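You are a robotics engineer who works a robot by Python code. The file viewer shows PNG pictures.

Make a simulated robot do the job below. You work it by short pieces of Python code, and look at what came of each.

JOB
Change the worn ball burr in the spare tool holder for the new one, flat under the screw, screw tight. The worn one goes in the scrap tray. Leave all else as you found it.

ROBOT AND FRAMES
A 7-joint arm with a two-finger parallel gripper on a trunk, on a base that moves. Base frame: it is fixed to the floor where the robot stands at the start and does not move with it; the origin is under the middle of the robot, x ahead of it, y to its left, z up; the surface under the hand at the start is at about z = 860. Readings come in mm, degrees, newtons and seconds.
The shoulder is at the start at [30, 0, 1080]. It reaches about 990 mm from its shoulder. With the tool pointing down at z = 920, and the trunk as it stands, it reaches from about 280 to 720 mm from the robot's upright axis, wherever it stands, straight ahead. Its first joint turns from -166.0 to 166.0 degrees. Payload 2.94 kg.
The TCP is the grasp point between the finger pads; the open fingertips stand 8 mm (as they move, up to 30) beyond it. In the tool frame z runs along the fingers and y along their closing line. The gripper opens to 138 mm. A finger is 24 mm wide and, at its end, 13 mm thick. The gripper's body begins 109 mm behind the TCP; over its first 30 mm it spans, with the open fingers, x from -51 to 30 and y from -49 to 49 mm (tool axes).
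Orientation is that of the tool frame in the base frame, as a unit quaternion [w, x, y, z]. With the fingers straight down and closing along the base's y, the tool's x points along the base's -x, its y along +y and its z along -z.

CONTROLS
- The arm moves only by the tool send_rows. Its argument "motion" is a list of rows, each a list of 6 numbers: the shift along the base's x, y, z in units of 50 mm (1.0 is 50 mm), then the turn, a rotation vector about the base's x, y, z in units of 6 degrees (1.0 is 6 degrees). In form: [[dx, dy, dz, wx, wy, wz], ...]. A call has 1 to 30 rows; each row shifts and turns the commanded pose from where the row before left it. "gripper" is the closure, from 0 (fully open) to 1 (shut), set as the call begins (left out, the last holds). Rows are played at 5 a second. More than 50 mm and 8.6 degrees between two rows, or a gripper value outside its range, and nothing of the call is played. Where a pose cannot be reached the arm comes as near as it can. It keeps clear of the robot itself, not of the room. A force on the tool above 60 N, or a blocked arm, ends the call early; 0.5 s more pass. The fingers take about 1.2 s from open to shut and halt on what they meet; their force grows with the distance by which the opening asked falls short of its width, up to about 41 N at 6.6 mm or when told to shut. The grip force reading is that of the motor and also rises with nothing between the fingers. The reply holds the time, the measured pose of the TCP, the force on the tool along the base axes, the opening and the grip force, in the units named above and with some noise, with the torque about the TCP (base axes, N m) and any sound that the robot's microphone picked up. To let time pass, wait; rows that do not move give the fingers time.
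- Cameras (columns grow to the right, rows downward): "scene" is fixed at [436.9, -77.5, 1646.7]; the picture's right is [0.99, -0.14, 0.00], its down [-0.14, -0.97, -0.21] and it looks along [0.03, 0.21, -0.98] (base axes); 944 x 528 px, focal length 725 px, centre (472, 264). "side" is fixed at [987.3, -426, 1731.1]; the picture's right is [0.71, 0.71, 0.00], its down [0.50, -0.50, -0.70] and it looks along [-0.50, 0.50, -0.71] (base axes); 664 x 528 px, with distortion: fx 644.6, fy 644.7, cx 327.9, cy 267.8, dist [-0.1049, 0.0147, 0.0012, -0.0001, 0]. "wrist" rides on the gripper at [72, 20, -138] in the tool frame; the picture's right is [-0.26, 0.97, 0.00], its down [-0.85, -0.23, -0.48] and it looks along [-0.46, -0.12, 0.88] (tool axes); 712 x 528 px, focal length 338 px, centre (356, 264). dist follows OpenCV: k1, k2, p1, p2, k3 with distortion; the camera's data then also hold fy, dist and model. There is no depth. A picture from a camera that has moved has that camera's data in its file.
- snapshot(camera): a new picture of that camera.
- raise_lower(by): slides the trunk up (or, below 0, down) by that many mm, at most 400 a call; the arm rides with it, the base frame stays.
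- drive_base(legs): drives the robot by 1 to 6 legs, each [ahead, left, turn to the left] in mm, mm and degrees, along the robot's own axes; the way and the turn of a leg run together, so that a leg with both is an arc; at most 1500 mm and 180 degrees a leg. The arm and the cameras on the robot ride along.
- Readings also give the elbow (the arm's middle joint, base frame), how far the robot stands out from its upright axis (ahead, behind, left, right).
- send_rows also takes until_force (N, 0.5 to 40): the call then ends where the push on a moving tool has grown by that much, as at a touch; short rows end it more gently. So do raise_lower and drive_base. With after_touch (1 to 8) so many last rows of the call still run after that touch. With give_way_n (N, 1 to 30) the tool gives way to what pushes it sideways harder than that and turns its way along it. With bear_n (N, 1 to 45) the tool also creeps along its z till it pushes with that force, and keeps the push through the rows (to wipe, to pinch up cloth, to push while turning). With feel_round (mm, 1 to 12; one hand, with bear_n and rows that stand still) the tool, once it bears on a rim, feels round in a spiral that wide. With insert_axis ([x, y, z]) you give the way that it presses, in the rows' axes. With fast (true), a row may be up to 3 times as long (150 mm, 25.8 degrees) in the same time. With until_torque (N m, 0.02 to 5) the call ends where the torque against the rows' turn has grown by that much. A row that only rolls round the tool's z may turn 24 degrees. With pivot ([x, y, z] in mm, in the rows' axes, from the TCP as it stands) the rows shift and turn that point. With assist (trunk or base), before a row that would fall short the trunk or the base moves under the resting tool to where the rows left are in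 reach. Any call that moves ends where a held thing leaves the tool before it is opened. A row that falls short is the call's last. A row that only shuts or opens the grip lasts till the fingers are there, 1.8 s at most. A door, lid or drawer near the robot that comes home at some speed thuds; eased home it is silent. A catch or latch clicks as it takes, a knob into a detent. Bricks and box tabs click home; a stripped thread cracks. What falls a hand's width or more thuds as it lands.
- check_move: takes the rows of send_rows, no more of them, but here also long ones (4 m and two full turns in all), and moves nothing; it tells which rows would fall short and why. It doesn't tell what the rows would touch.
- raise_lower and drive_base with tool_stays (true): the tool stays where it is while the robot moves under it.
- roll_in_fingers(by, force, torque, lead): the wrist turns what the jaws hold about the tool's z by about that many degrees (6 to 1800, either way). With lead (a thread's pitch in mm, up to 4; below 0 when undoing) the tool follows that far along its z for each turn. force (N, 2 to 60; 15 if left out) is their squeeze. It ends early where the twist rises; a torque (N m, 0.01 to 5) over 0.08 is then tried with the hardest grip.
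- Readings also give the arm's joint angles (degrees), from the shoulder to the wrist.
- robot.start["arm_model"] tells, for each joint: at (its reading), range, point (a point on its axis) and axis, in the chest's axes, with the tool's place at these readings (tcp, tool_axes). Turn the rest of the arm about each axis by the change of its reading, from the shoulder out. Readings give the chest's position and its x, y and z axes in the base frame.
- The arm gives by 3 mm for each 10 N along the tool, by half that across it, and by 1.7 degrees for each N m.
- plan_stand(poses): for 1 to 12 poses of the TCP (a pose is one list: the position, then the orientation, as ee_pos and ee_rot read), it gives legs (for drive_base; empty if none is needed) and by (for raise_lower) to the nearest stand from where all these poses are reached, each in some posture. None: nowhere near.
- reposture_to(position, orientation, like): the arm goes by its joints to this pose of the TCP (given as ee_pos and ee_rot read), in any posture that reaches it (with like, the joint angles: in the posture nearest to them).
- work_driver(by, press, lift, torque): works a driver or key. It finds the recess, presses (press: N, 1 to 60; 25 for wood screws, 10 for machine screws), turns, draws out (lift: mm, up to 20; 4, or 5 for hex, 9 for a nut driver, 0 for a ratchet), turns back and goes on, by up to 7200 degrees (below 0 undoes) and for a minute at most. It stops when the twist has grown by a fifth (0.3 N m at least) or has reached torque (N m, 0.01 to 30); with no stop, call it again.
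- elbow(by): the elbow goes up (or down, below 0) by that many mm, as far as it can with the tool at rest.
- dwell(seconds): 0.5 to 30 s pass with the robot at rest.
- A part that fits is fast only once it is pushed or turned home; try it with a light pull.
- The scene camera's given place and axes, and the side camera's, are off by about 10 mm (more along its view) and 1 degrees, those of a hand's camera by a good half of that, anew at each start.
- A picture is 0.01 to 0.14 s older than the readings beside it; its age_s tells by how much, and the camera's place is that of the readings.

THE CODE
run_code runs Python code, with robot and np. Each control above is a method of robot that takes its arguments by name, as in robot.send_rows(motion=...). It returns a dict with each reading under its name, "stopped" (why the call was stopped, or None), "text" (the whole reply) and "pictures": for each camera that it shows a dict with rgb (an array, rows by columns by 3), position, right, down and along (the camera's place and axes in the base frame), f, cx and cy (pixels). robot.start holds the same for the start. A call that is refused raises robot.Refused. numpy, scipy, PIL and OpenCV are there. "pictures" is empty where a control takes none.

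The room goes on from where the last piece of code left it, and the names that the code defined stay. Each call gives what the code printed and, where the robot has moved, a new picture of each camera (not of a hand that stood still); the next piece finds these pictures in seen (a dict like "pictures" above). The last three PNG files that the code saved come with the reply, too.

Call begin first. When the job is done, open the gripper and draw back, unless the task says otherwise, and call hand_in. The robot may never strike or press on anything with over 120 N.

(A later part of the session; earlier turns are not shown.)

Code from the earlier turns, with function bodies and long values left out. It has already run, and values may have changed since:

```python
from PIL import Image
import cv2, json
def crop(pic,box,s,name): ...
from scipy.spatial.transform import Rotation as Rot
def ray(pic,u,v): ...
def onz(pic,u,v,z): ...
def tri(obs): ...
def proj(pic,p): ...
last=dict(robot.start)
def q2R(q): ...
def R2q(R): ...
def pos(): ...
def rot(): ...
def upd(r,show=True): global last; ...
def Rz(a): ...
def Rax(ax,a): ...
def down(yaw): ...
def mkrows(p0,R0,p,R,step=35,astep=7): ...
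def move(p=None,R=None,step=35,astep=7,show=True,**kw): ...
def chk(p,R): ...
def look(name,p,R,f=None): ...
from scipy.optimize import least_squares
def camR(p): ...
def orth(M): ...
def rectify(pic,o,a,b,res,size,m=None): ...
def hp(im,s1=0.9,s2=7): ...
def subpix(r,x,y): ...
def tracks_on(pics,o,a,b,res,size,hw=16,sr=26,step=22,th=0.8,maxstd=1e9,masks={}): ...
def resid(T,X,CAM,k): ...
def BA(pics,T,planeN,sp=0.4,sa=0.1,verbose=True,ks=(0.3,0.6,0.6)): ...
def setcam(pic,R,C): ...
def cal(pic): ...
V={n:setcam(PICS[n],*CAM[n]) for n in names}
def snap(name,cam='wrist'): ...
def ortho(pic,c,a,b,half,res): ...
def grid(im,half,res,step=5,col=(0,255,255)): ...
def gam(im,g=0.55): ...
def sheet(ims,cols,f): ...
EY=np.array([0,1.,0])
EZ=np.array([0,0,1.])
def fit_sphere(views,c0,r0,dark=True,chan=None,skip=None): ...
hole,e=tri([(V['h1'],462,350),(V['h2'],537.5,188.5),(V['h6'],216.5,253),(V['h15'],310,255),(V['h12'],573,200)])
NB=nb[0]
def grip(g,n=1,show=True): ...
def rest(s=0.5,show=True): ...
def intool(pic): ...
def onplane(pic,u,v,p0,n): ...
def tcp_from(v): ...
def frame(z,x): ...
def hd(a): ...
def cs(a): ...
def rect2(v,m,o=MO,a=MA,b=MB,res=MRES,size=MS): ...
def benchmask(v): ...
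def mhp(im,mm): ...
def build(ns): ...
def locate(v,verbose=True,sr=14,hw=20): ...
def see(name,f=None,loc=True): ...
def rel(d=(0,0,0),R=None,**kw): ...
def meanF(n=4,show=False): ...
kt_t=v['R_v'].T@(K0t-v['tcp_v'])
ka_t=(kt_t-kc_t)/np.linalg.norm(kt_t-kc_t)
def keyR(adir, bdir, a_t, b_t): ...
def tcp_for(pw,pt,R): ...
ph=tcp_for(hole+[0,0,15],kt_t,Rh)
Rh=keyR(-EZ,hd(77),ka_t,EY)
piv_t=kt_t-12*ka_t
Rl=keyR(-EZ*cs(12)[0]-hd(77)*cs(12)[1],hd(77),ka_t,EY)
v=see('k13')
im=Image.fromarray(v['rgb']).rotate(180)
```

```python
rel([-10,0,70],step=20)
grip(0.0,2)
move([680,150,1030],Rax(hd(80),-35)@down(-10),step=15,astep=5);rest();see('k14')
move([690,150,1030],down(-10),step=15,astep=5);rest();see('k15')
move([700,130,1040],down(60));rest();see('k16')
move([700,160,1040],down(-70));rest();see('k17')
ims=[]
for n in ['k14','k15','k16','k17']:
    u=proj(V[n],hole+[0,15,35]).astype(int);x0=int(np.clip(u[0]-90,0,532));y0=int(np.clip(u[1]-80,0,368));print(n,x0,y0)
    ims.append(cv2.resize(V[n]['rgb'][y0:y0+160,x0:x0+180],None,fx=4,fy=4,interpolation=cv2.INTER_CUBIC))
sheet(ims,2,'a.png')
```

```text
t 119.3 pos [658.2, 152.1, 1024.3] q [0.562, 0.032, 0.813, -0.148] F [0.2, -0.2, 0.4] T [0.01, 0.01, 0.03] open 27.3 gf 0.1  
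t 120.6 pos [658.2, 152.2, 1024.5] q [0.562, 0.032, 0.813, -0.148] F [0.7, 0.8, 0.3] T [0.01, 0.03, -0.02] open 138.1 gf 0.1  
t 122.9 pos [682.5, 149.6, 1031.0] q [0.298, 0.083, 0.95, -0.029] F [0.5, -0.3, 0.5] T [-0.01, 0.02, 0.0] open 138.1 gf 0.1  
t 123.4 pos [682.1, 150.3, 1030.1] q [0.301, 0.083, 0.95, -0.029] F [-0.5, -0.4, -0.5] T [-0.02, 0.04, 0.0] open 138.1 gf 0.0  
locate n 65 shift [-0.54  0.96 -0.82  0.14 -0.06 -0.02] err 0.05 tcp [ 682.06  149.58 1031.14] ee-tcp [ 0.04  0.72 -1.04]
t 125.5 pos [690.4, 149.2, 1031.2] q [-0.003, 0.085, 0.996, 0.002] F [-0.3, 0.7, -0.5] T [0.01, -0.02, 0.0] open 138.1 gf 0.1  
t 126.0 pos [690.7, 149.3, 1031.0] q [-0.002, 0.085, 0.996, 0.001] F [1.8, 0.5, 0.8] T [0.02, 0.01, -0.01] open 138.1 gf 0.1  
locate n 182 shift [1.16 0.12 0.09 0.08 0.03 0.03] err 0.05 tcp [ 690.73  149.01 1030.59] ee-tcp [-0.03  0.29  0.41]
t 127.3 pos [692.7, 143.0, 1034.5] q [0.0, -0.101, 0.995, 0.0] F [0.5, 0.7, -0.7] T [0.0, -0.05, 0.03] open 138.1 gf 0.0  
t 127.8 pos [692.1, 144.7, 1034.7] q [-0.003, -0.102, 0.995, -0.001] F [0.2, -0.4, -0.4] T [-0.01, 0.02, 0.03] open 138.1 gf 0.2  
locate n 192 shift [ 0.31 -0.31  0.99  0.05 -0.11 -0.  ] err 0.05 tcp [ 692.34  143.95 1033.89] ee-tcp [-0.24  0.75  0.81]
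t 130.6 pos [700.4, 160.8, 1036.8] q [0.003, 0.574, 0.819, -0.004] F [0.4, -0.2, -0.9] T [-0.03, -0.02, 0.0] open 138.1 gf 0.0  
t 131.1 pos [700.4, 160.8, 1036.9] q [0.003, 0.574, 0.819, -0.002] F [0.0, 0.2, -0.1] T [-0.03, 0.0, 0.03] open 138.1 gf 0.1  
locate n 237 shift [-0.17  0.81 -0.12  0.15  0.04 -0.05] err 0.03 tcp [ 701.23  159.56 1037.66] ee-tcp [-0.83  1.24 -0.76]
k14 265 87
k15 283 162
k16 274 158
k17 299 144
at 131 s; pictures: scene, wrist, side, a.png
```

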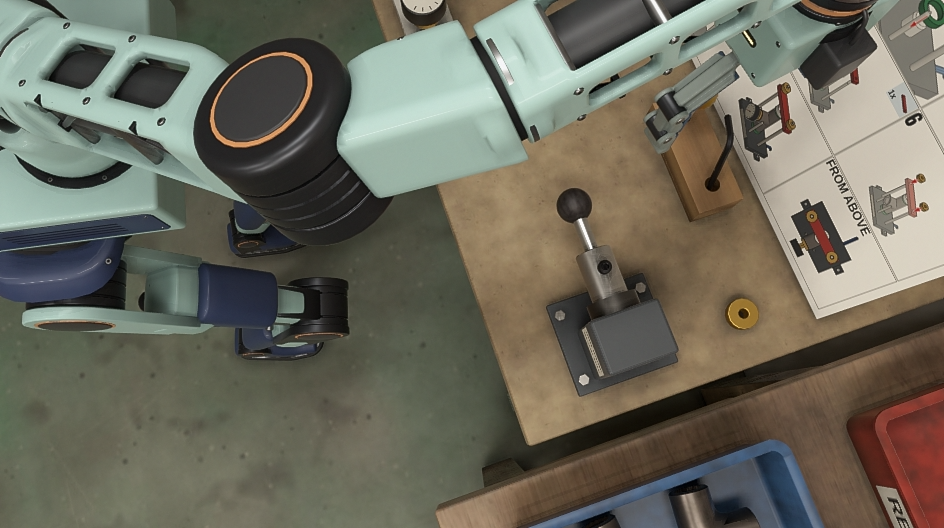

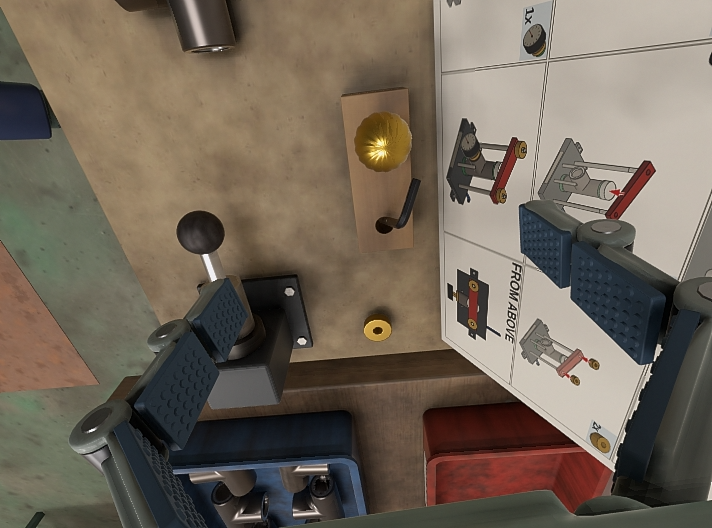

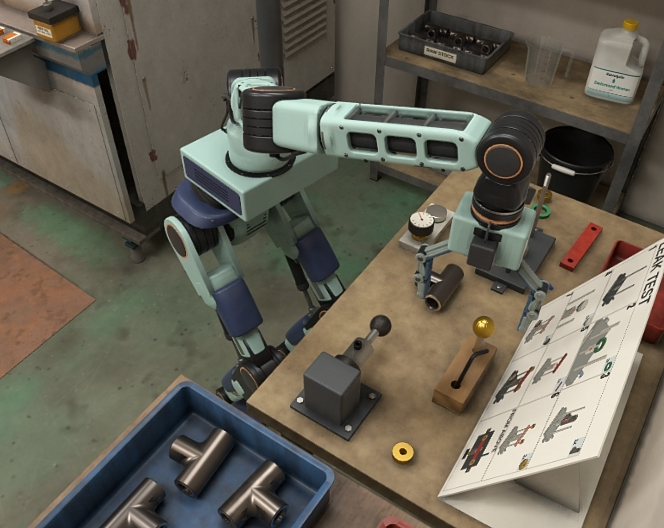

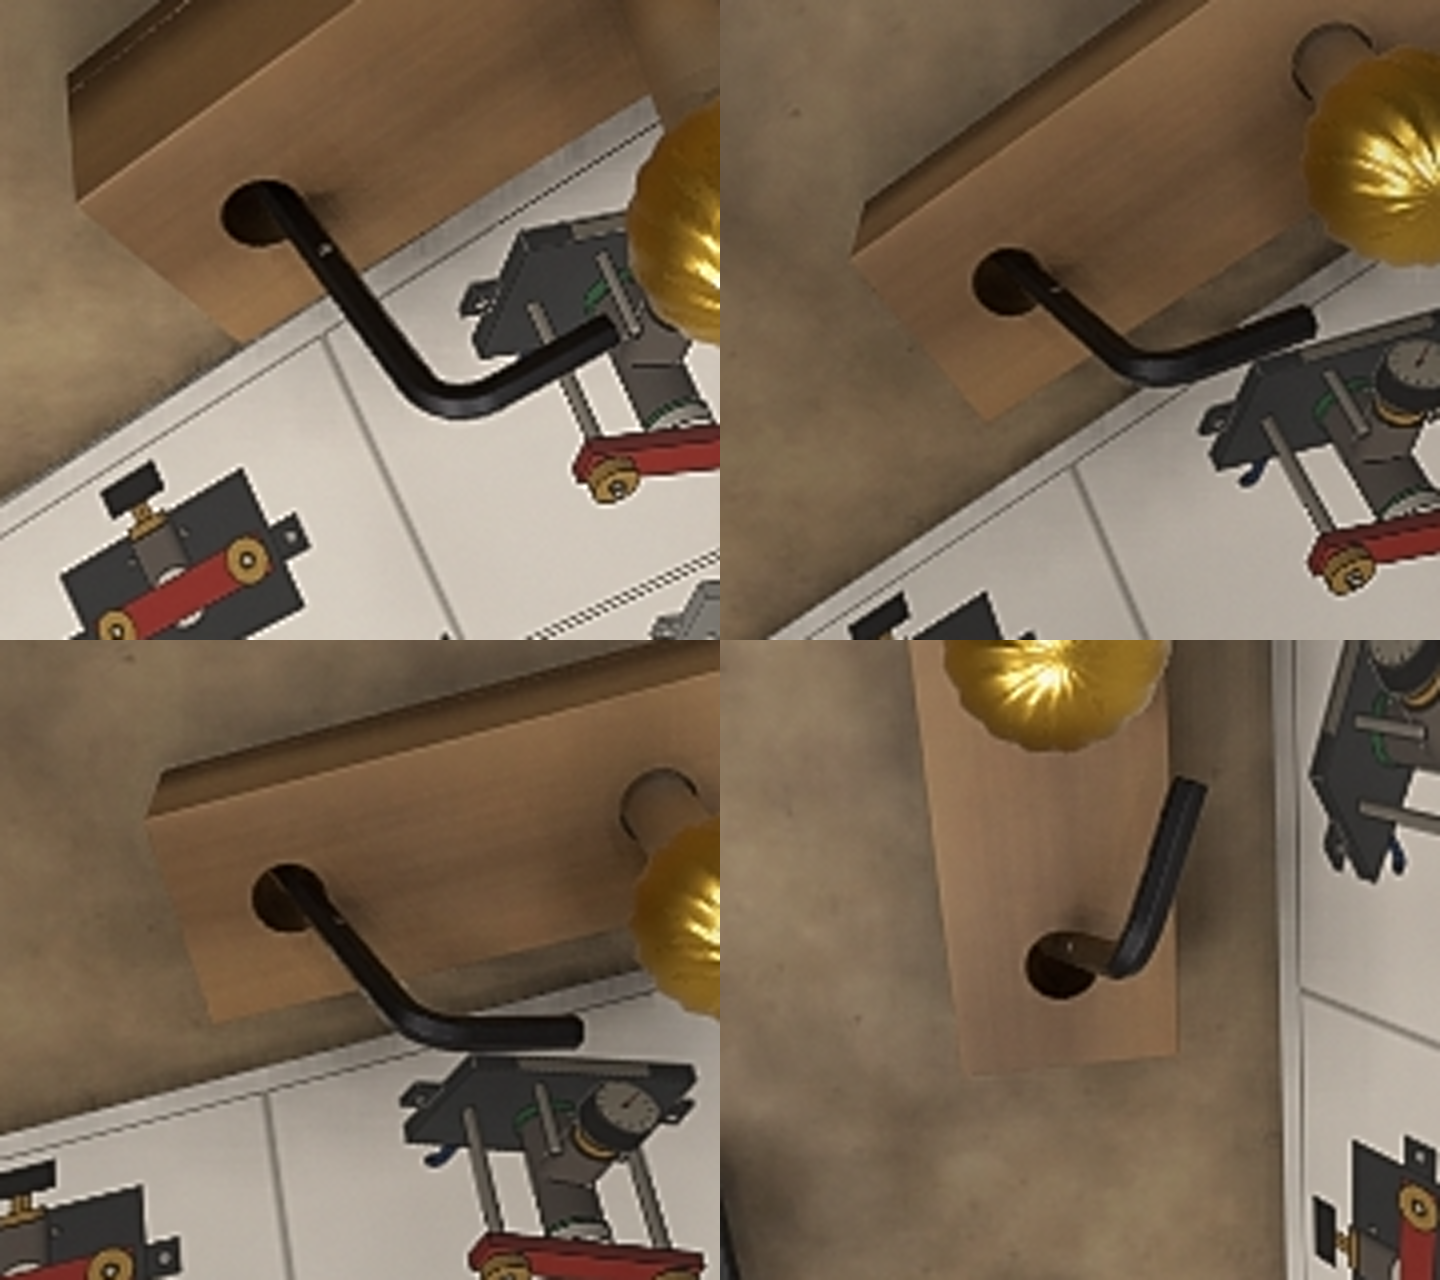

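```python
print(last['text'])
def move(p=None,R=None,step=35,astep=7,show=True,**kw):
    p=pos() if p is None else np.array(p,float); R=rot() if R is None else R
    rows=mkrows(pos(),rot(),p,R,step,astep)
    while rows:
        r=upd(robot.send_rows(motion=rows[:30],**kw),show); rows=rows[30:]
        if r['stopped']: break
    ea=np.degrees(Rot.from_matrix(R@rot().T).magnitude());ep=np.linalg.norm(p-pos())
    if not r['stopped'] and (ea>2 or ep>6):
        print('SHORT',ep,ea,r['text']); raise RuntimeError('fell short')
    return r
r=upd(robot.elbow(by=200));print(r['text'])
def keyline(views,c,a,b,legs=((12,56),(12,30)),verbose=True):
    # fit corner c, long dir a, short dir b to dark centre lines
    c=np.array(c,float);R=frame(a,b)
    for it in range(4):
        D=[]
        for v in views:
            g=v['rgb'].astype(np.float32).max(2)
            for li,(d,(s0,s1)) in enumerate(zip([R[:,2],R[:,0]],legs)):
                for s in np.arange(s0,s1,2.):
                    p=c+s*d;w=p-v['position'];w/=np.linalg.norm(w);n=np.cross(w,d)
                    if np.linalg.norm(n)<0.4: continue
                    n/=np.linalg.norm(n);ts=np.arange(-7,7.01,0.1);uv=proj(v,p+ts[:,None]*n).astype(np.float32)
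                    q=cv2.remap(g,uv[0][None],uv[1][None],cv2.INTER_LINEAR)[0];dq=np.convolve(np.gradient(q),np.ones(5)/5,'same')
                    best=None
                    for wd in range(54,76):
                        sc=np.minimum(-dq[:-wd],dq[wd:])+0.2*(dq[wd:]-dq[:-wd]);i=np.argmax(sc)
                        if best is None or sc[i]>best[0]: best=(sc[i],i,wd)
                    if best[0]<1.5: continue
                    t=ts[best[1]]+best[2]*0.05;w=p+t*n-v['position'];D.append(np.r_[v['position'],w/np.linalg.norm(w),li])
        D=np.array(D);R0=R;c0=c
        def f(x):
            R=Rot.from_rotvec(x[3:]/50).as_matrix()@R0;d=np.where(D[:,6:]==0,R[:,2],R[:,0]);n=np.cross(D[:,3:6],d);n/=np.linalg.norm(n,axis=1)[:,None]
            return np.r_[((c0+x[:3]-D[:,:3])*n).sum(1),x*0.01]
        s=least_squares(f,np.zeros(6),loss='cauchy',f_scale=0.2);c=c0+s.x[:3];R=Rot.from_rotvec(s.x[3:]/50).as_matrix()@R0
    if verbose: print('fit n',len(D),(D[:,6]==1).sum(),'med',np.median(np.abs(s.fun)).round(2),'corner',c,'a',R[:,2].round(3),'b',R[:,0].round(3),'tip',c+91.5*R[:,2])
    return c,R[:,2],R[:,0]
a0=-EZ*cs(16)[0]-hd(77)*cs(16)[1];c0_=hole+[0,0,-29]-4.5*hd(77)-91.5*a0
kc1,ka1,kb1=keyline([V[n] for n in ['k14','k15','k16','k17']],c0_,a0,hd(77))
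print('lean',np.degrees(np.arccos(-ka1[2])),np.degrees(np.arctan2(-ka1[1],-ka1[0])),np.degrees(np.arctan2(kb1[1],kb1[0])))
def drawkey(v,c,a,b):
    im=cv2.resize(v['rgb'],None,fx=4,fy=4,interpolation=cv2.INTER_CUBIC)
    f=lambda p:tuple(np.round((proj(v,p)+0.5)*4-0.5).astype(int).tolist())
    cv2.line(im,f(c),f(c+91.5*a),(0,255,0));cv2.line(im,f(c),f(c+32.4*b),(0,255,0))
    u=np.array(f(c+30*a));x0=int(np.clip(u[0]-300,0,2848-600));y0=int(np.clip(u[1]-300,0,2112-600));return im[y0:y0+600,x0:x0+600]
sheet([drawkey(V[n],kc1,ka1,kb1) for n in ['k14','k15','k16','k17']],2,'a.png')
```

```text
time: 131.1
ee_pos: [700.4, 160.8, 1036.9]
ee_rot: [0.003, 0.574, 0.819, -0.002]
wrist_force: [0.0, 0.2, -0.1]
mean force: [-0.03, 0.02, -0.09]
ft_torque: [-0.03, 0.0, 0.03]
opening: 138.1
gripper_force: 0.1
joint angles: [39.2, 65.6, 87.1, 55.8, 111.6, -101.3, -92.5]
elbow: [365.8, 91.8, 1229.6]
trunk travel left (down, up): [-300.0, 154.0]
robot x, y, heading: [64.4, 275.0, -0.6]
stands out: [729.0, 283.0, 283.0, 283.0]
chest position: [62.0, 274.2, 1080.9]
chest axes: [[1.0, -0.0092, 0.0], [0.0092, 1.0, 0.0], [0.0, 0.0, 1.0]]
t 132.8 pos [700.9, 161.4, 1037.5] q [0.003, 0.574, 0.819, -0.002] F [0.1, -0.7, -0.5] T [-0.02, 0.0, 0.02] open 138.1 gf 0.1  
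time: 132.8
ee_pos: [700.9, 161.4, 1037.5]
ee_rot: [0.003, 0.574, 0.819, -0.002]
wrist_force: [0.1, -0.7, -0.5]
ft_torque: [-0.02, 0.0, 0.02]
opening: 138.1
gripper_force: 0.1
joint angles: [24.5, 45.2, 31.2, 55.6, 157.9, -84.0, -109.5]
elbow: [349.8, 173.5, 1312.9]
out of reach, approached as far as the arm can: row 1
trunk travel left (down, up): [-300.0, 154.0]
robot x, y, heading: [64.4, 275.0, -0.6]
stands out: [730.0, 283.0, 283.0, 283.0]
chest position: [62.1, 274.2, 1079.9]
chest axes: [[1.0, -0.0092, 0.0], [0.0092, 1.0, -0.0003], [0.0, 0.0003, 1.0]]
fit n 102 36 med 0.06 corner [726.05 150.04 952.76] a [-0.08 -0.33 -0.94] b [ 0.21  0.92 -0.34] tip [719.13 120.04 866.6 ]
lean 19.66369083460669 77.00124686879049 76.7722112212469
at 133 s; pictures: scene, wrist, side, a.png
```

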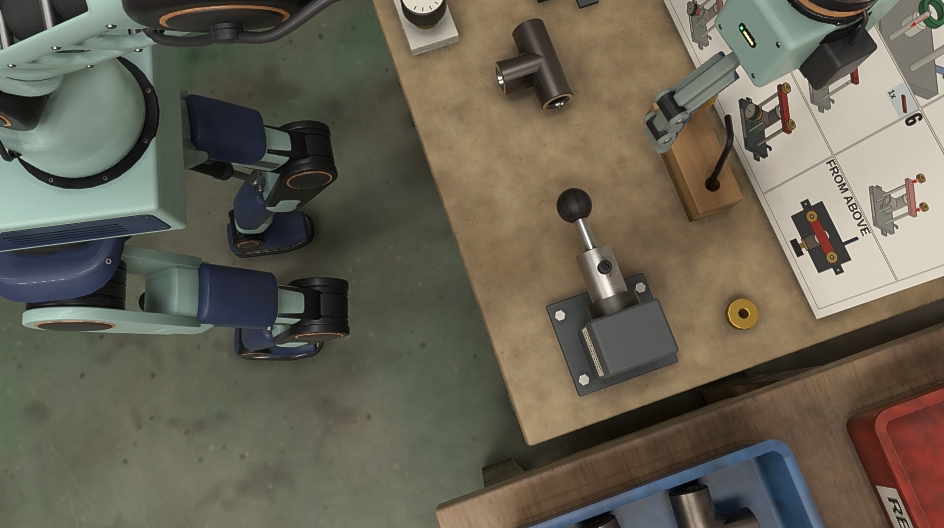

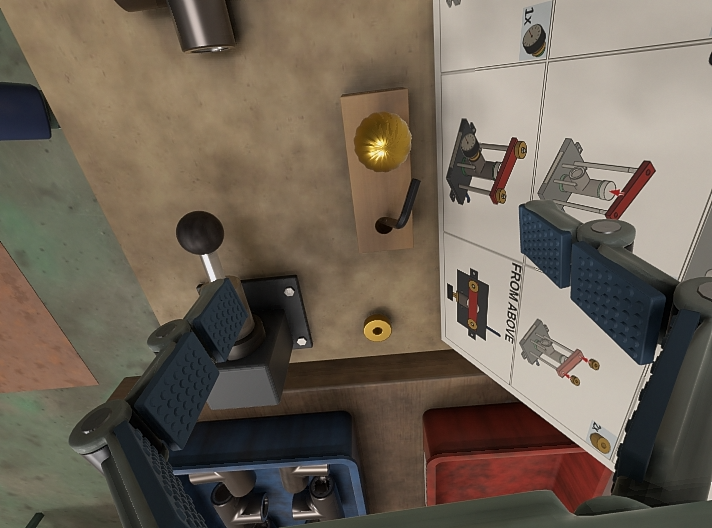

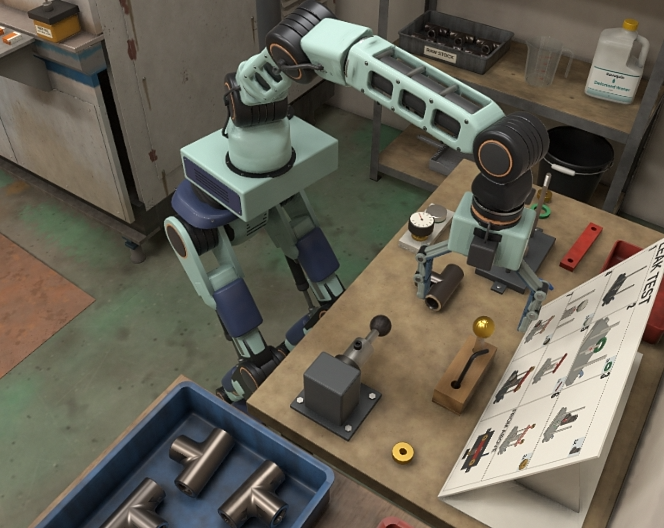

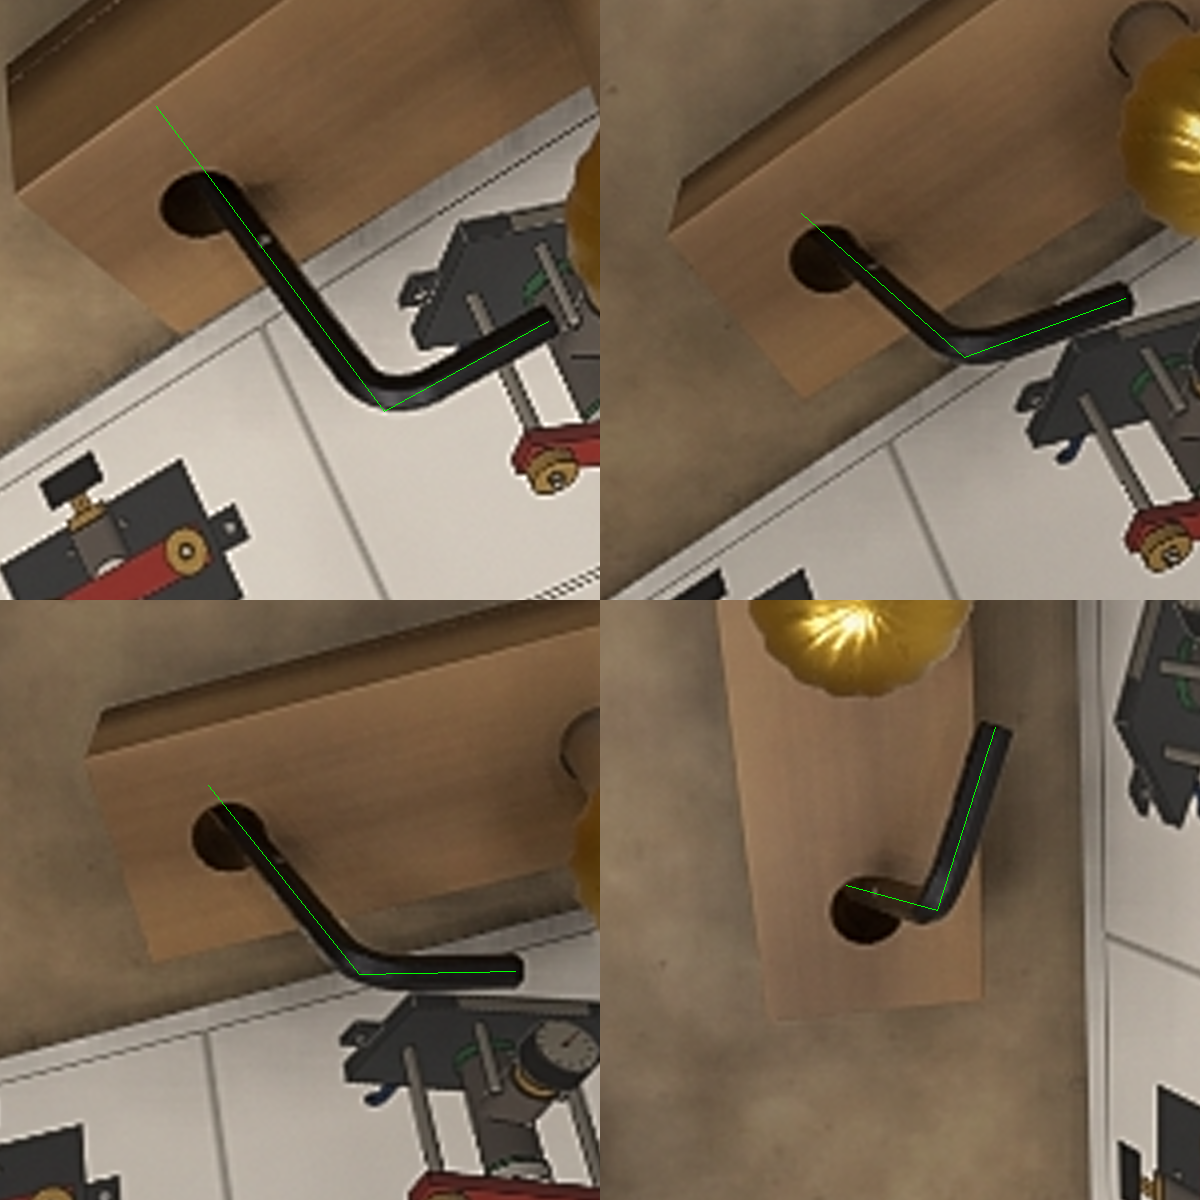

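```python
move([640,170,1100],rot())
move([500,200,1150],rot())
r=upd(robot.reposture_to(position=[500,200,1150],orientation=R2q(down(0)),like=[10,5,0,95,0,78,-10]));print(r['text'])
```

```text
t 133.9 pos [642.5, 168.6, 1101.4] q [0.004, 0.574, 0.819, -0.003] F [0.4, 0.0, 0.8] T [0.0, 0.0, 0.0] open 138.1 gf 0.0  
t 135.3 pos [495.9, 200.6, 1146.8] q [0.005, 0.574, 0.819, 0.0] F [0.1, 0.0, 0.4] T [-0.05, 0.02, 0.01] open 138.1 gf 0.1  
Traceback (most recent call last):
  File "code36", line 4, in <module>
    r=upd(robot.reposture_to(position=[500,200,1150],orientation=R2q(down(0)),like=[10,5,0,95,0,78,-10]));print(r['text'])
          ~~~~~~~~~~~~~~~~~~^^^^^^^^^^^^^^^^^^^^^^^^^^^^^^^^^^^^^^^^^^^^^^^^^^^^^^^^^^^^^^^^^^^^^^^^^^^^
Refused: it found no way there; nothing moved
at 135 s; pictures: scene, wrist, side
```

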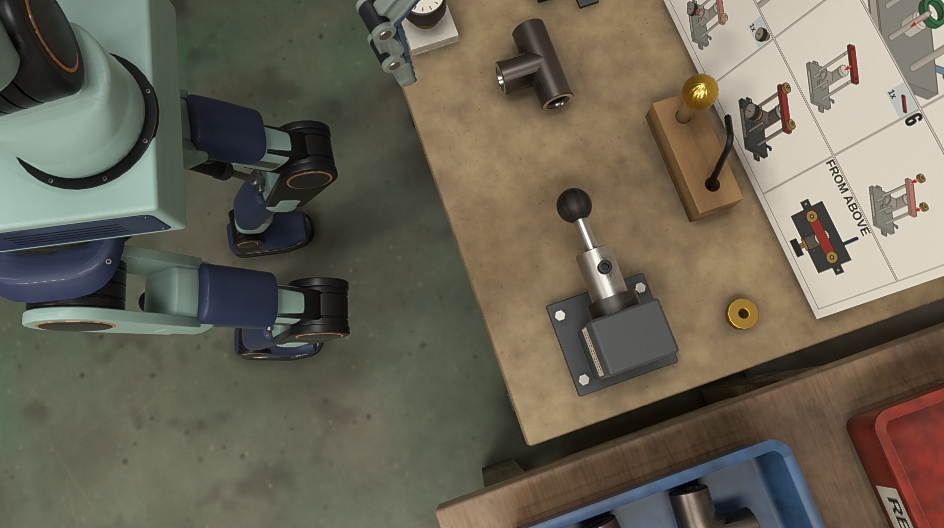

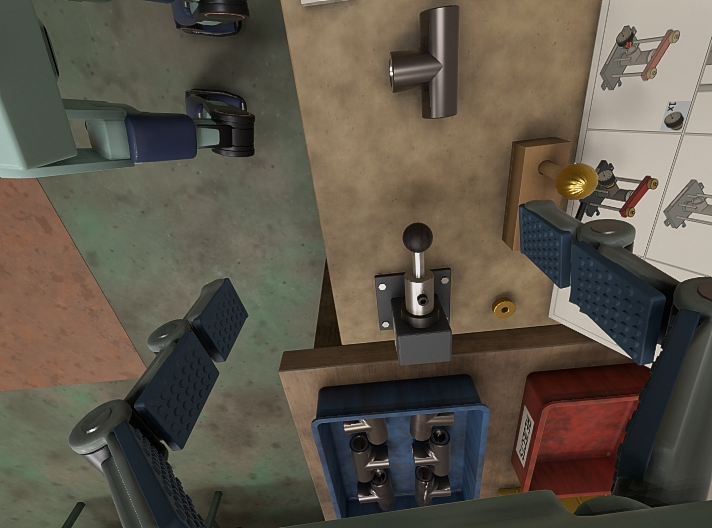

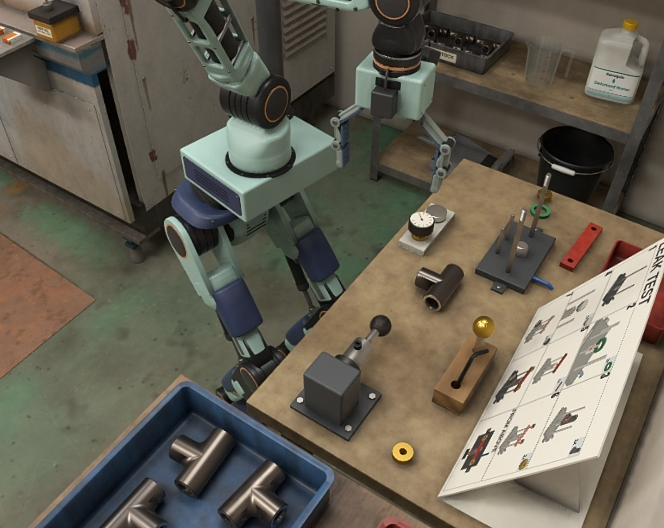

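```python
AM=robot.start['arm_model']
def fk(q,all=False):
    Rm=np.eye(3);t=np.zeros(3);pts=[]
    for i in range(7):
        pts.append(Rm@np.array(AM['point'][i])+t)
        Ri=Rax(AM['axis'][i],q[i]-AM['at'][i]);p=np.array(AM['point'][i]);t=t+Rm@(p-Ri@p);Rm=Rm@Ri
    Rc=np.array(last['chest axes']);pc=np.array(last['chest position'])
    Rc=Rc if CHT==0 else Rc.T
    P=Rc@(Rm@np.array(AM['tcp'])+t)+pc;R=orth(Rc@Rm@np.array(AM['tool_axes']).T)
    return (P,R,[Rc@x+pc for x in pts]) if all else (P,R)
q=np.array(last['joint angles']);print(q)
for CHT in (0,1): print(fk(q)[0],pos())
CHT=0 if np.linalg.norm((lambda:0)() or 0)==0 else 1
errs=[]
for CHT in (0,1): errs.append(np.linalg.norm(fk(q)[0]-pos()))
CHT=int(np.argmin(errs));print(errs)
qa=np.array([15,0,0,112,q[4],-15,q[6]]);qb=np.array([15,0,0,112,0,15,0.]);qc=np.array([10,5,0,95,0,78,0.])
for x in (qa,qb,qc): print(x,fk(x)[0],fk(x)[1][:,2])
for A,B in ((q,qa),(qa,qb),(qb,qc)): print(np.array([fk(A+(B-A)*s)[0] for s in np.linspace(0,1,6)]))
```

```text
[ 78.9  31.6  98.2  95.  148.3 -89.7 -89.9]
[ 496.42  208.97 1147.84] [ 495.9  200.6 1146.8]
[ 495.16  200.99 1147.77] [ 495.9  200.6 1146.8]
[np.float64(8.451342490659808), np.float64(1.279362558816202)]
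[ 15.    0.    0.  112.  148.3 -15.  -89.9] [ 652.47   79.4  1187.84] [ 0.75 -0.35 -0.57]
[ 15.   0.   0. 112.   0.  15.   0.] [ 658.72  116.14 1178.24] [ 0.77 -0.21 -0.6 ]
[10.  5.  0. 95.  0. 78.  0.] [ 509.88  195.99 1138.  ] [ 0.03 -0.01 -1.  ]
[[ 495.16  200.99 1147.77]
 [ 544.68  201.75 1088.38]
 [ 584.56  182.24 1059.71]
 [ 618.71  150.42 1069.36]
 [ 643.83  114.84 1115.72]
 [ 652.47   79.4  1187.84]]
[[ 652.47   79.4  1187.84]
 [ 671.95   73.6  1222.29]
 [ 688.29   93.05 1240.36]
 [ 692.7   119.33 1233.42]
 [ 681.7   131.57 1207.01]
 [ 658.72  116.14 1178.24]]
[[ 658.72  116.14 1178.24]
 [ 639.83  131.64 1155.91]
 [ 614.3   147.95 1139.93]
 [ 583.25  164.47 1131.21]
 [ 547.97  180.64 1130.42]
 [ 509.88  195.99 1138.  ]]
at 135 s; pictures: none, as the robot has not moved
```

```python
def gojoint(qt,n=1):
    q0=np.array(last['joint angles'])
    for s in np.linspace(0,1,n+1)[1:]:
        qq=q0+(np.array(qt)-q0)*s;P,R=fk(qq)
        upd(robot.reposture_to(position=P.tolist(),orientation=[float(x) for x in R2q(R)],like=qq.tolist()));print(last['joint angles'])
gojoint(qa,3);gojoint(qb,2);gojoint(qc,1)
```

```text
t 136.8 pos [571.0, 190.3, 1066.7] q [0.108, 0.593, 0.798, -0.016] F [-0.6, -0.7, 0.2] T [-0.03, 0.02, 0.02] open 138.1 gf 0.1  
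[58.3, 21.4, 66.6, 100.7, 147.7, -65.3, -89.5]
t 138.4 pos [629.1, 139.4, 1079.9] q [0.275, 0.591, 0.759, 0.021] F [-1.1, -0.2, -0.1] T [-0.01, 0.03, 0.0] open 138.1 gf 0.1  
[37.5, 10.6, 34.1, 106.4, 147.9, -40.0, -89.7]
t 140.0 pos [651.4, 79.8, 1186.8] q [0.451, 0.563, 0.683, 0.116] F [0.1, -0.3, -0.5] T [-0.01, 0.0, 0.0] open 138.1 gf 0.0  
[33.2, -0.1, 18.1, 112.1, 148.4, -14.9, -89.8]
t 142.4 pos [691.5, 106.8, 1238.3] q [0.555, 0.316, 0.766, 0.069] F [0.4, 0.5, 0.0] T [0.0, -0.01, 0.03] open 138.1 gf 0.0  
[32.9, -0.1, 17.7, 112.1, 91.6, 0.4, -62.3]
t 145.0 pos [658.2, 115.0, 1176.1] q [0.441, 0.123, 0.887, -0.06] F [0.2, -0.2, -0.1] T [-0.01, -0.02, -0.01] open 138.1 gf 0.0  
[32.9, -0.1, 17.9, 111.9, -0.2, 15.3, 0.4]
t 146.9 pos [509.0, 196.1, 1136.9] q [0.02, 0.091, 0.996, -0.003] F [0.1, 0.4, 0.1] T [-0.01, 0.0, 0.0] open 138.1 gf 0.0  
[16.3, 4.7, 6.8, 95.5, -0.6, 77.5, 0.4]
at 147 s; pictures: scene, wrist, side
```

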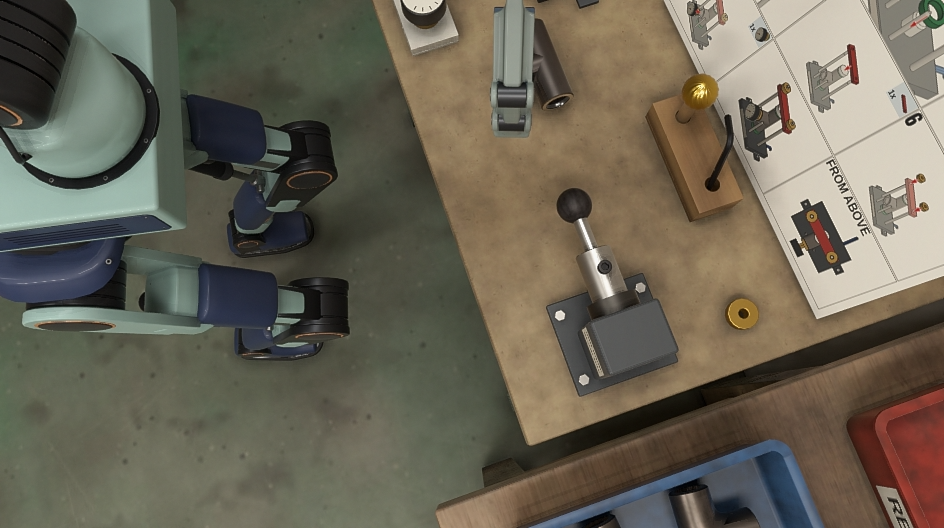

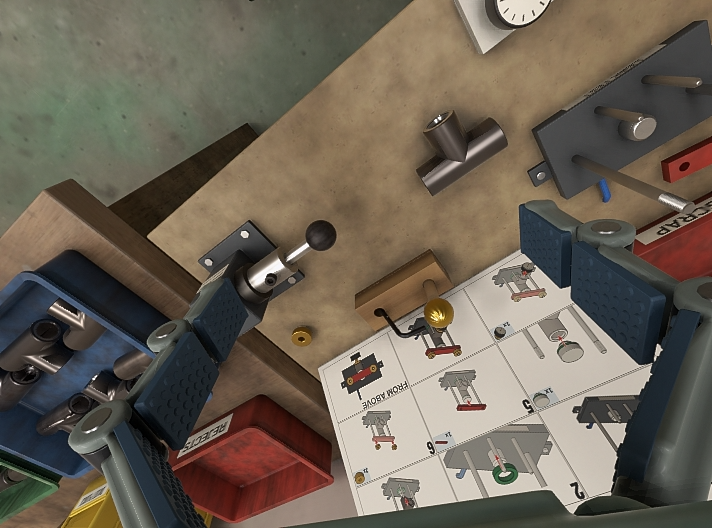

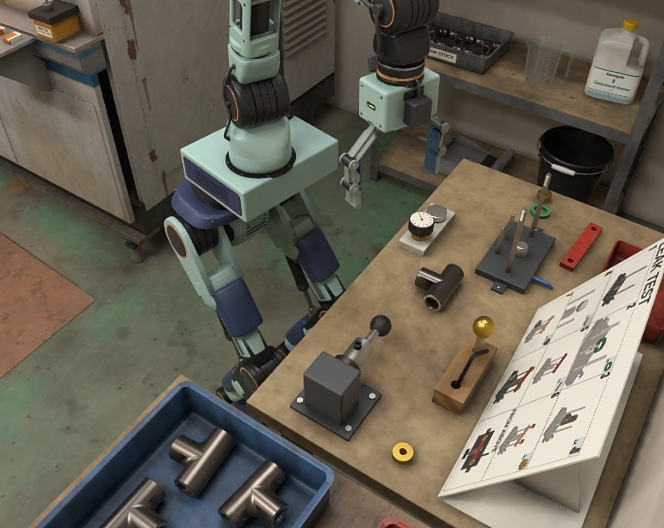

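```python
Rg=frame(ka1,-kb1);cg=np.array([6.5,0,6.0])
pg=tcp_for(kc1,cg,Rg);print(pg,'ball in tool',Rg.T@(NB-pg))
grip(0.86,2)
move([660,170,1080],down(50))
move(pg-70*ka1,Rg,step=20,astep=5)
move(pg-32*ka1,Rg,step=10);rest()
v=see('k18');print(last['joint angles'])
print('corner in tool',v['R_v'].T@(kc1-v['tcp_v']),'a',(v['R_v'].T@ka1).round(4),'b',(v['R_v'].T@kb1).round(4))
crop(v,(240,130,520,380),4,'a.png')
```

```text
[727.91 157.96 956.23] ball in tool [-37.84  31.86 -12.63]
t 148.6 pos [509.2, 196.0, 1137.0] q [0.019, 0.09, 0.996, -0.002] F [-0.9, -0.3, -0.4] T [-0.03, 0.0, 0.0] open 19.3 gf 0.0  
t 150.8 pos [660.4, 169.8, 1080.6] q [-0.001, -0.421, 0.907, -0.001] F [0.0, -0.2, -0.1] T [0.0, 0.0, 0.02] open 19.3 gf 0.1  
t 152.6 pos [734.0, 180.8, 1020.7] q [-0.136, -0.612, 0.772, -0.104] F [-0.3, 0.1, 0.4] T [0.0, 0.0, -0.03] open 19.3 gf 0.1  
t 153.8 pos [731.8, 171.2, 987.0] q [-0.133, -0.611, 0.773, -0.108] F [0.7, 0.3, -0.4] T [-0.02, 0.04, -0.01] open 19.3 gf 0.1  
t 154.3 pos [731.9, 171.2, 986.5] q [-0.132, -0.611, 0.773, -0.107] F [-0.3, 0.3, 0.2] T [0.04, -0.03, 0.04] open 19.3 gf 0.2  
locate n 202 shift [ 0.19  0.76 -0.28  0.05 -0.09 -0.06] err 0.05 tcp [730.57 170.67 987.26] ee-tcp [ 1.33  0.53 -0.76]
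[4.7, 53.5, 10.2, 46.5, -27.3, 86.0, -72.2]
corner in tool [ 8.35 -0.17 39.57] a [0. 0. 1.] b [-1.  0.  0.]
at 154 s; pictures: scene, wrist, side, a.png
```

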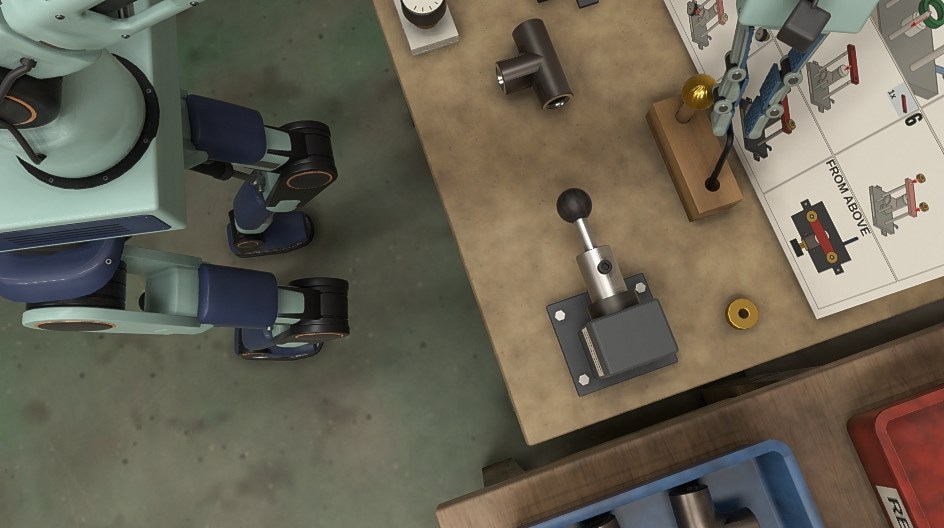

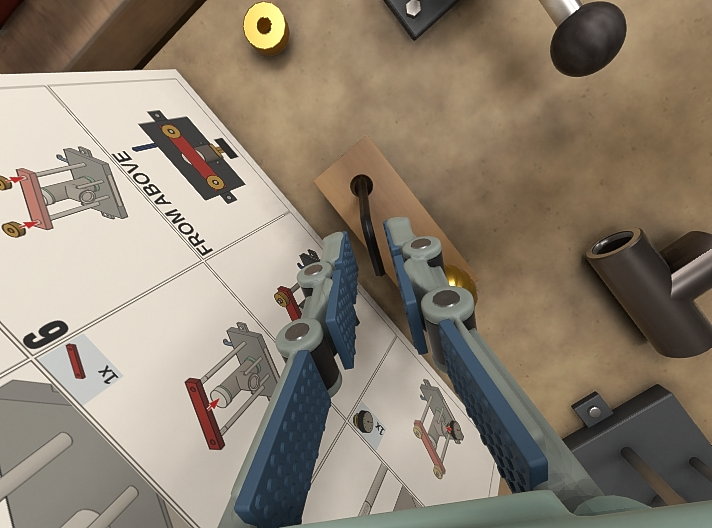

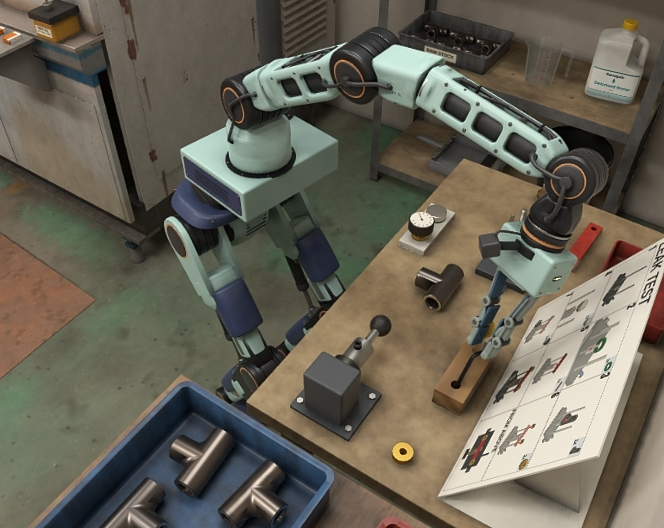

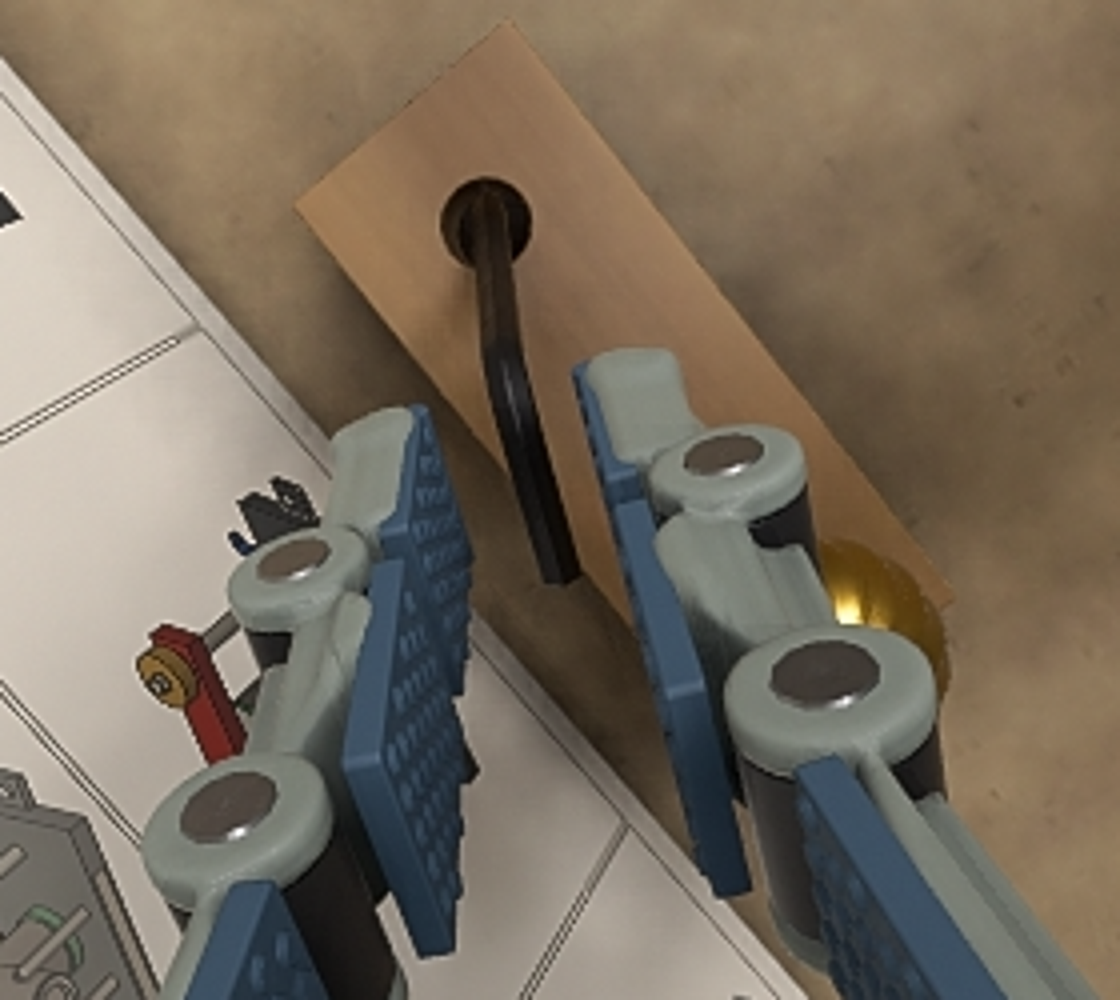

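```python
np.set_printoptions(precision=3)
def vmove(v,p,R,**kw):
    # move so that the camera-located pose goes to p,R
    return move(pos()+(np.array(p)-v['tcp_v']),R@v['R_v'].T@rot(),**kw)
vmove(v,pg,Rg,step=4,until_force=3);rest()
v=see('k19')
print('corner in tool',v['R_v'].T@(kc1-v['tcp_v']),'a',(v['R_v'].T@ka1),'b',(v['R_v'].T@kb1))
crop(v,(240,130,520,380),4,'a.png')
```

```text
t 156.4 pos [726.3, 154.9, 956.0] q [-0.132, -0.611, 0.773, -0.107] F [0.0, -0.1, -1.1] T [0.01, -0.04, 0.03] open 19.3 gf 0.2  
t 156.9 pos [726.3, 155.0, 956.2] q [-0.132, -0.611, 0.773, -0.107] F [0.5, -0.1, -1.1] T [0.0, -0.02, -0.02] open 19.3 gf 0.0  
locate n 180 shift [-0.964  0.884 -0.017  0.004 -0.031 -0.129] err 0.06 tcp [726.674 155.021 957.011] ee-tcp [-0.374 -0.021 -0.811]
corner in tool [ 3.281 -0.522  5.676] a [0.002 0.003 1.   ] b [-1.     0.003  0.002]
at 157 s; pictures: scene, wrist, side, a.png
```

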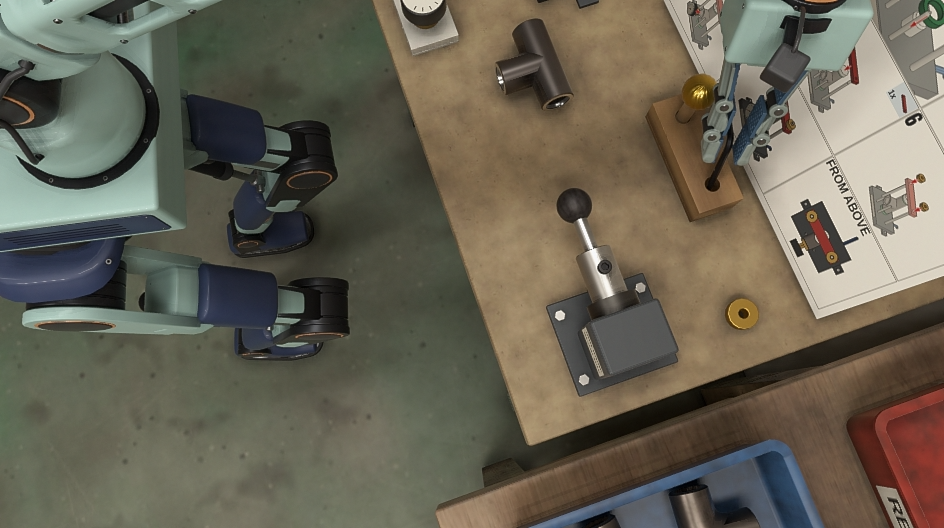

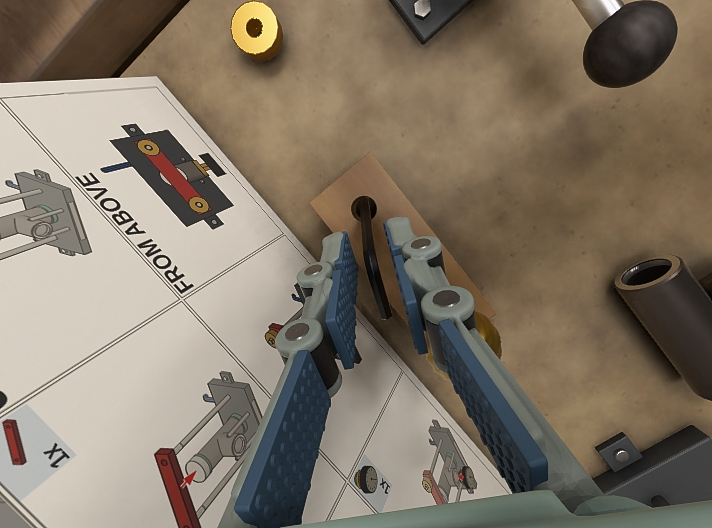

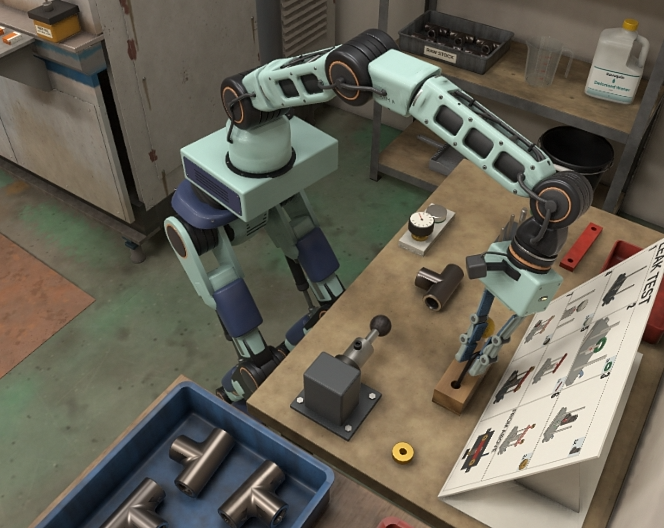

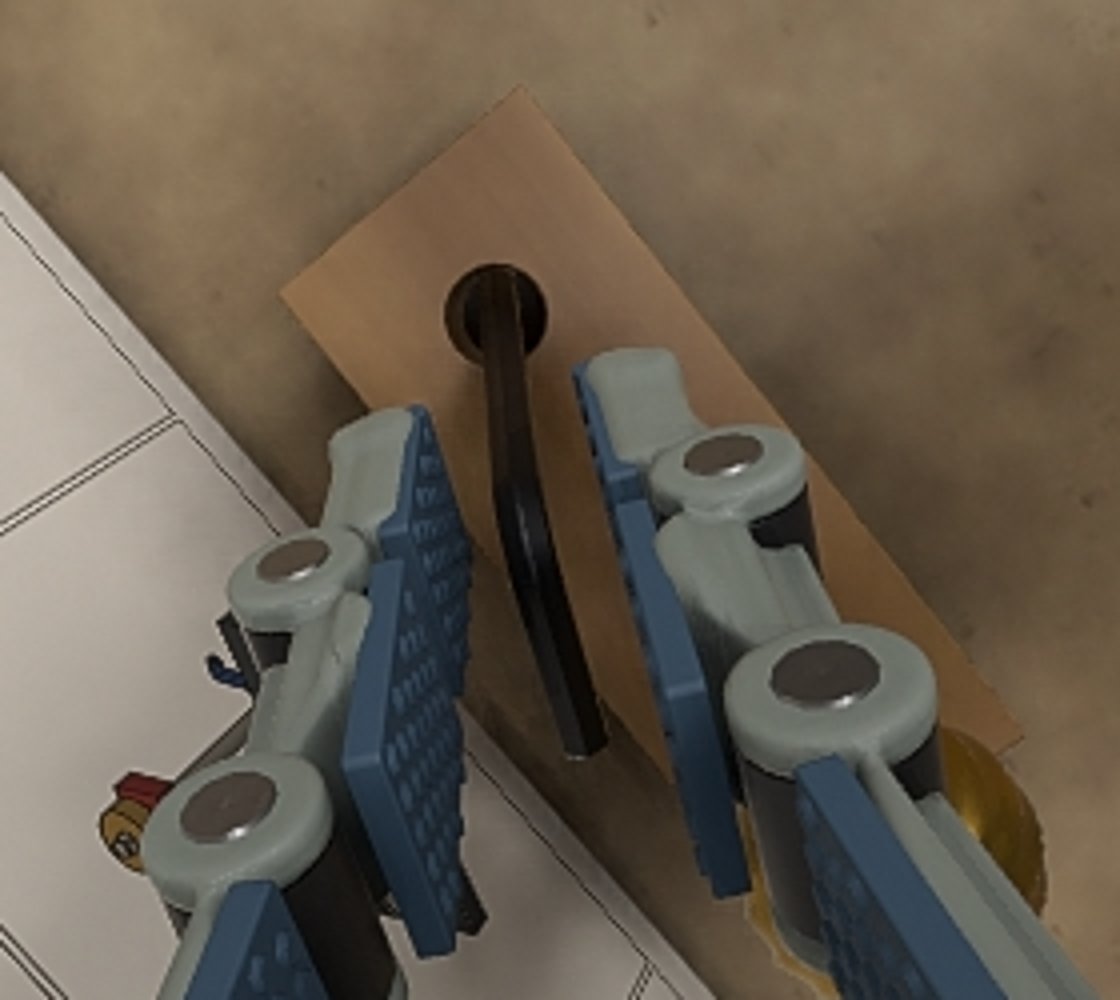

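```python
for i in range(3):
    e=v['R_v'].T@(kc1-v['tcp_v'])-np.array([6.8,0,6.0])
    if np.linalg.norm(e)<0.8: break
    rel(v['R_v']@e*0.85,step=2,until_force=3);rest(show=False);v=see('k19')
    print('corner in tool',v['R_v'].T@(kc1-v['tcp_v']),'a',(v['R_v'].T@ka1),'b',(v['R_v'].T@kb1))
grip(0.92,2);grip(1.0,5);print(meanF())
v=see('k20')
crop(v,(240,130,520,380),4,'a.png')
```

```text
t 157.7 pos [728.2, 159.1, 956.2] q [-0.132, -0.611, 0.773, -0.107] F [0.4, 0.5, 0.0] T [0.01, 0.03, -0.02] open 19.3 gf 0.1  
locate n 180 shift [-0.728 -0.43   0.347  0.057 -0.035 -0.076] err 0.06 tcp [728.23  159.175 956.083] ee-tcp [-0.03  -0.075  0.117]
corner in tool [7.739 0.031 6.273] a [0.002 0.003 1.   ] b [-1.     0.003  0.002]
t 158.9 pos [726.7, 156.7, 955.6] q [-0.132, -0.611, 0.773, -0.107] F [0.1, -0.3, -0.1] T [0.04, -0.01, 0.01] open 19.3 gf 0.2  
locate n 182 shift [ 0.762 -0.454  0.036  0.011 -0.025  0.039] err 0.06 tcp [727.066 157.911 956.157] ee-tcp [-0.266 -1.311 -0.557]
corner in tool [ 6.299 -0.81   5.846] a [0.002 0.003 1.   ] b [-1.     0.003  0.002]
t 159.9 pos [728.4, 156.9, 956.1] q [-0.132, -0.611, 0.773, -0.107] F [-0.1, 0.5, -0.9] T [0.04, 0.0, -0.01] open 19.3 gf 0.0  
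locate n 177 shift [-1.007  0.625 -0.757  0.02   0.022 -0.114] err 0.06 tcp [728.075 157.754 955.968] ee-tcp [ 0.325 -0.754  0.132]
corner in tool [6.441 0.206 5.689] a [0.002 0.003 1.   ] b [-1.     0.003  0.002]
t 161.2 pos [729.8, 157.6, 955.8] q [-0.132, -0.611, 0.773, -0.107] F [0.3, -0.3, -0.9] T [-0.01, -0.02, 0.02] open 11.2 gf 0.8  
t 162.8 pos [729.6, 157.5, 955.7] q [-0.133, -0.611, 0.773, -0.107] F [-0.7, -0.2, -0.5] T [0.02, 0.04, -0.03] open 5.9 gf 40.2  
(array([0.2, 0. , 0.2]), array([ 0.02,  0.01, -0.01]))
locate n 182 shift [-0.583  0.396  0.285 -0.024 -0.075 -0.006] err 0.06 tcp [728.928 157.591 955.995] ee-tcp [ 0.772 -0.091 -0.195]
at 164 s; pictures: scene, wrist, side, a.png
```

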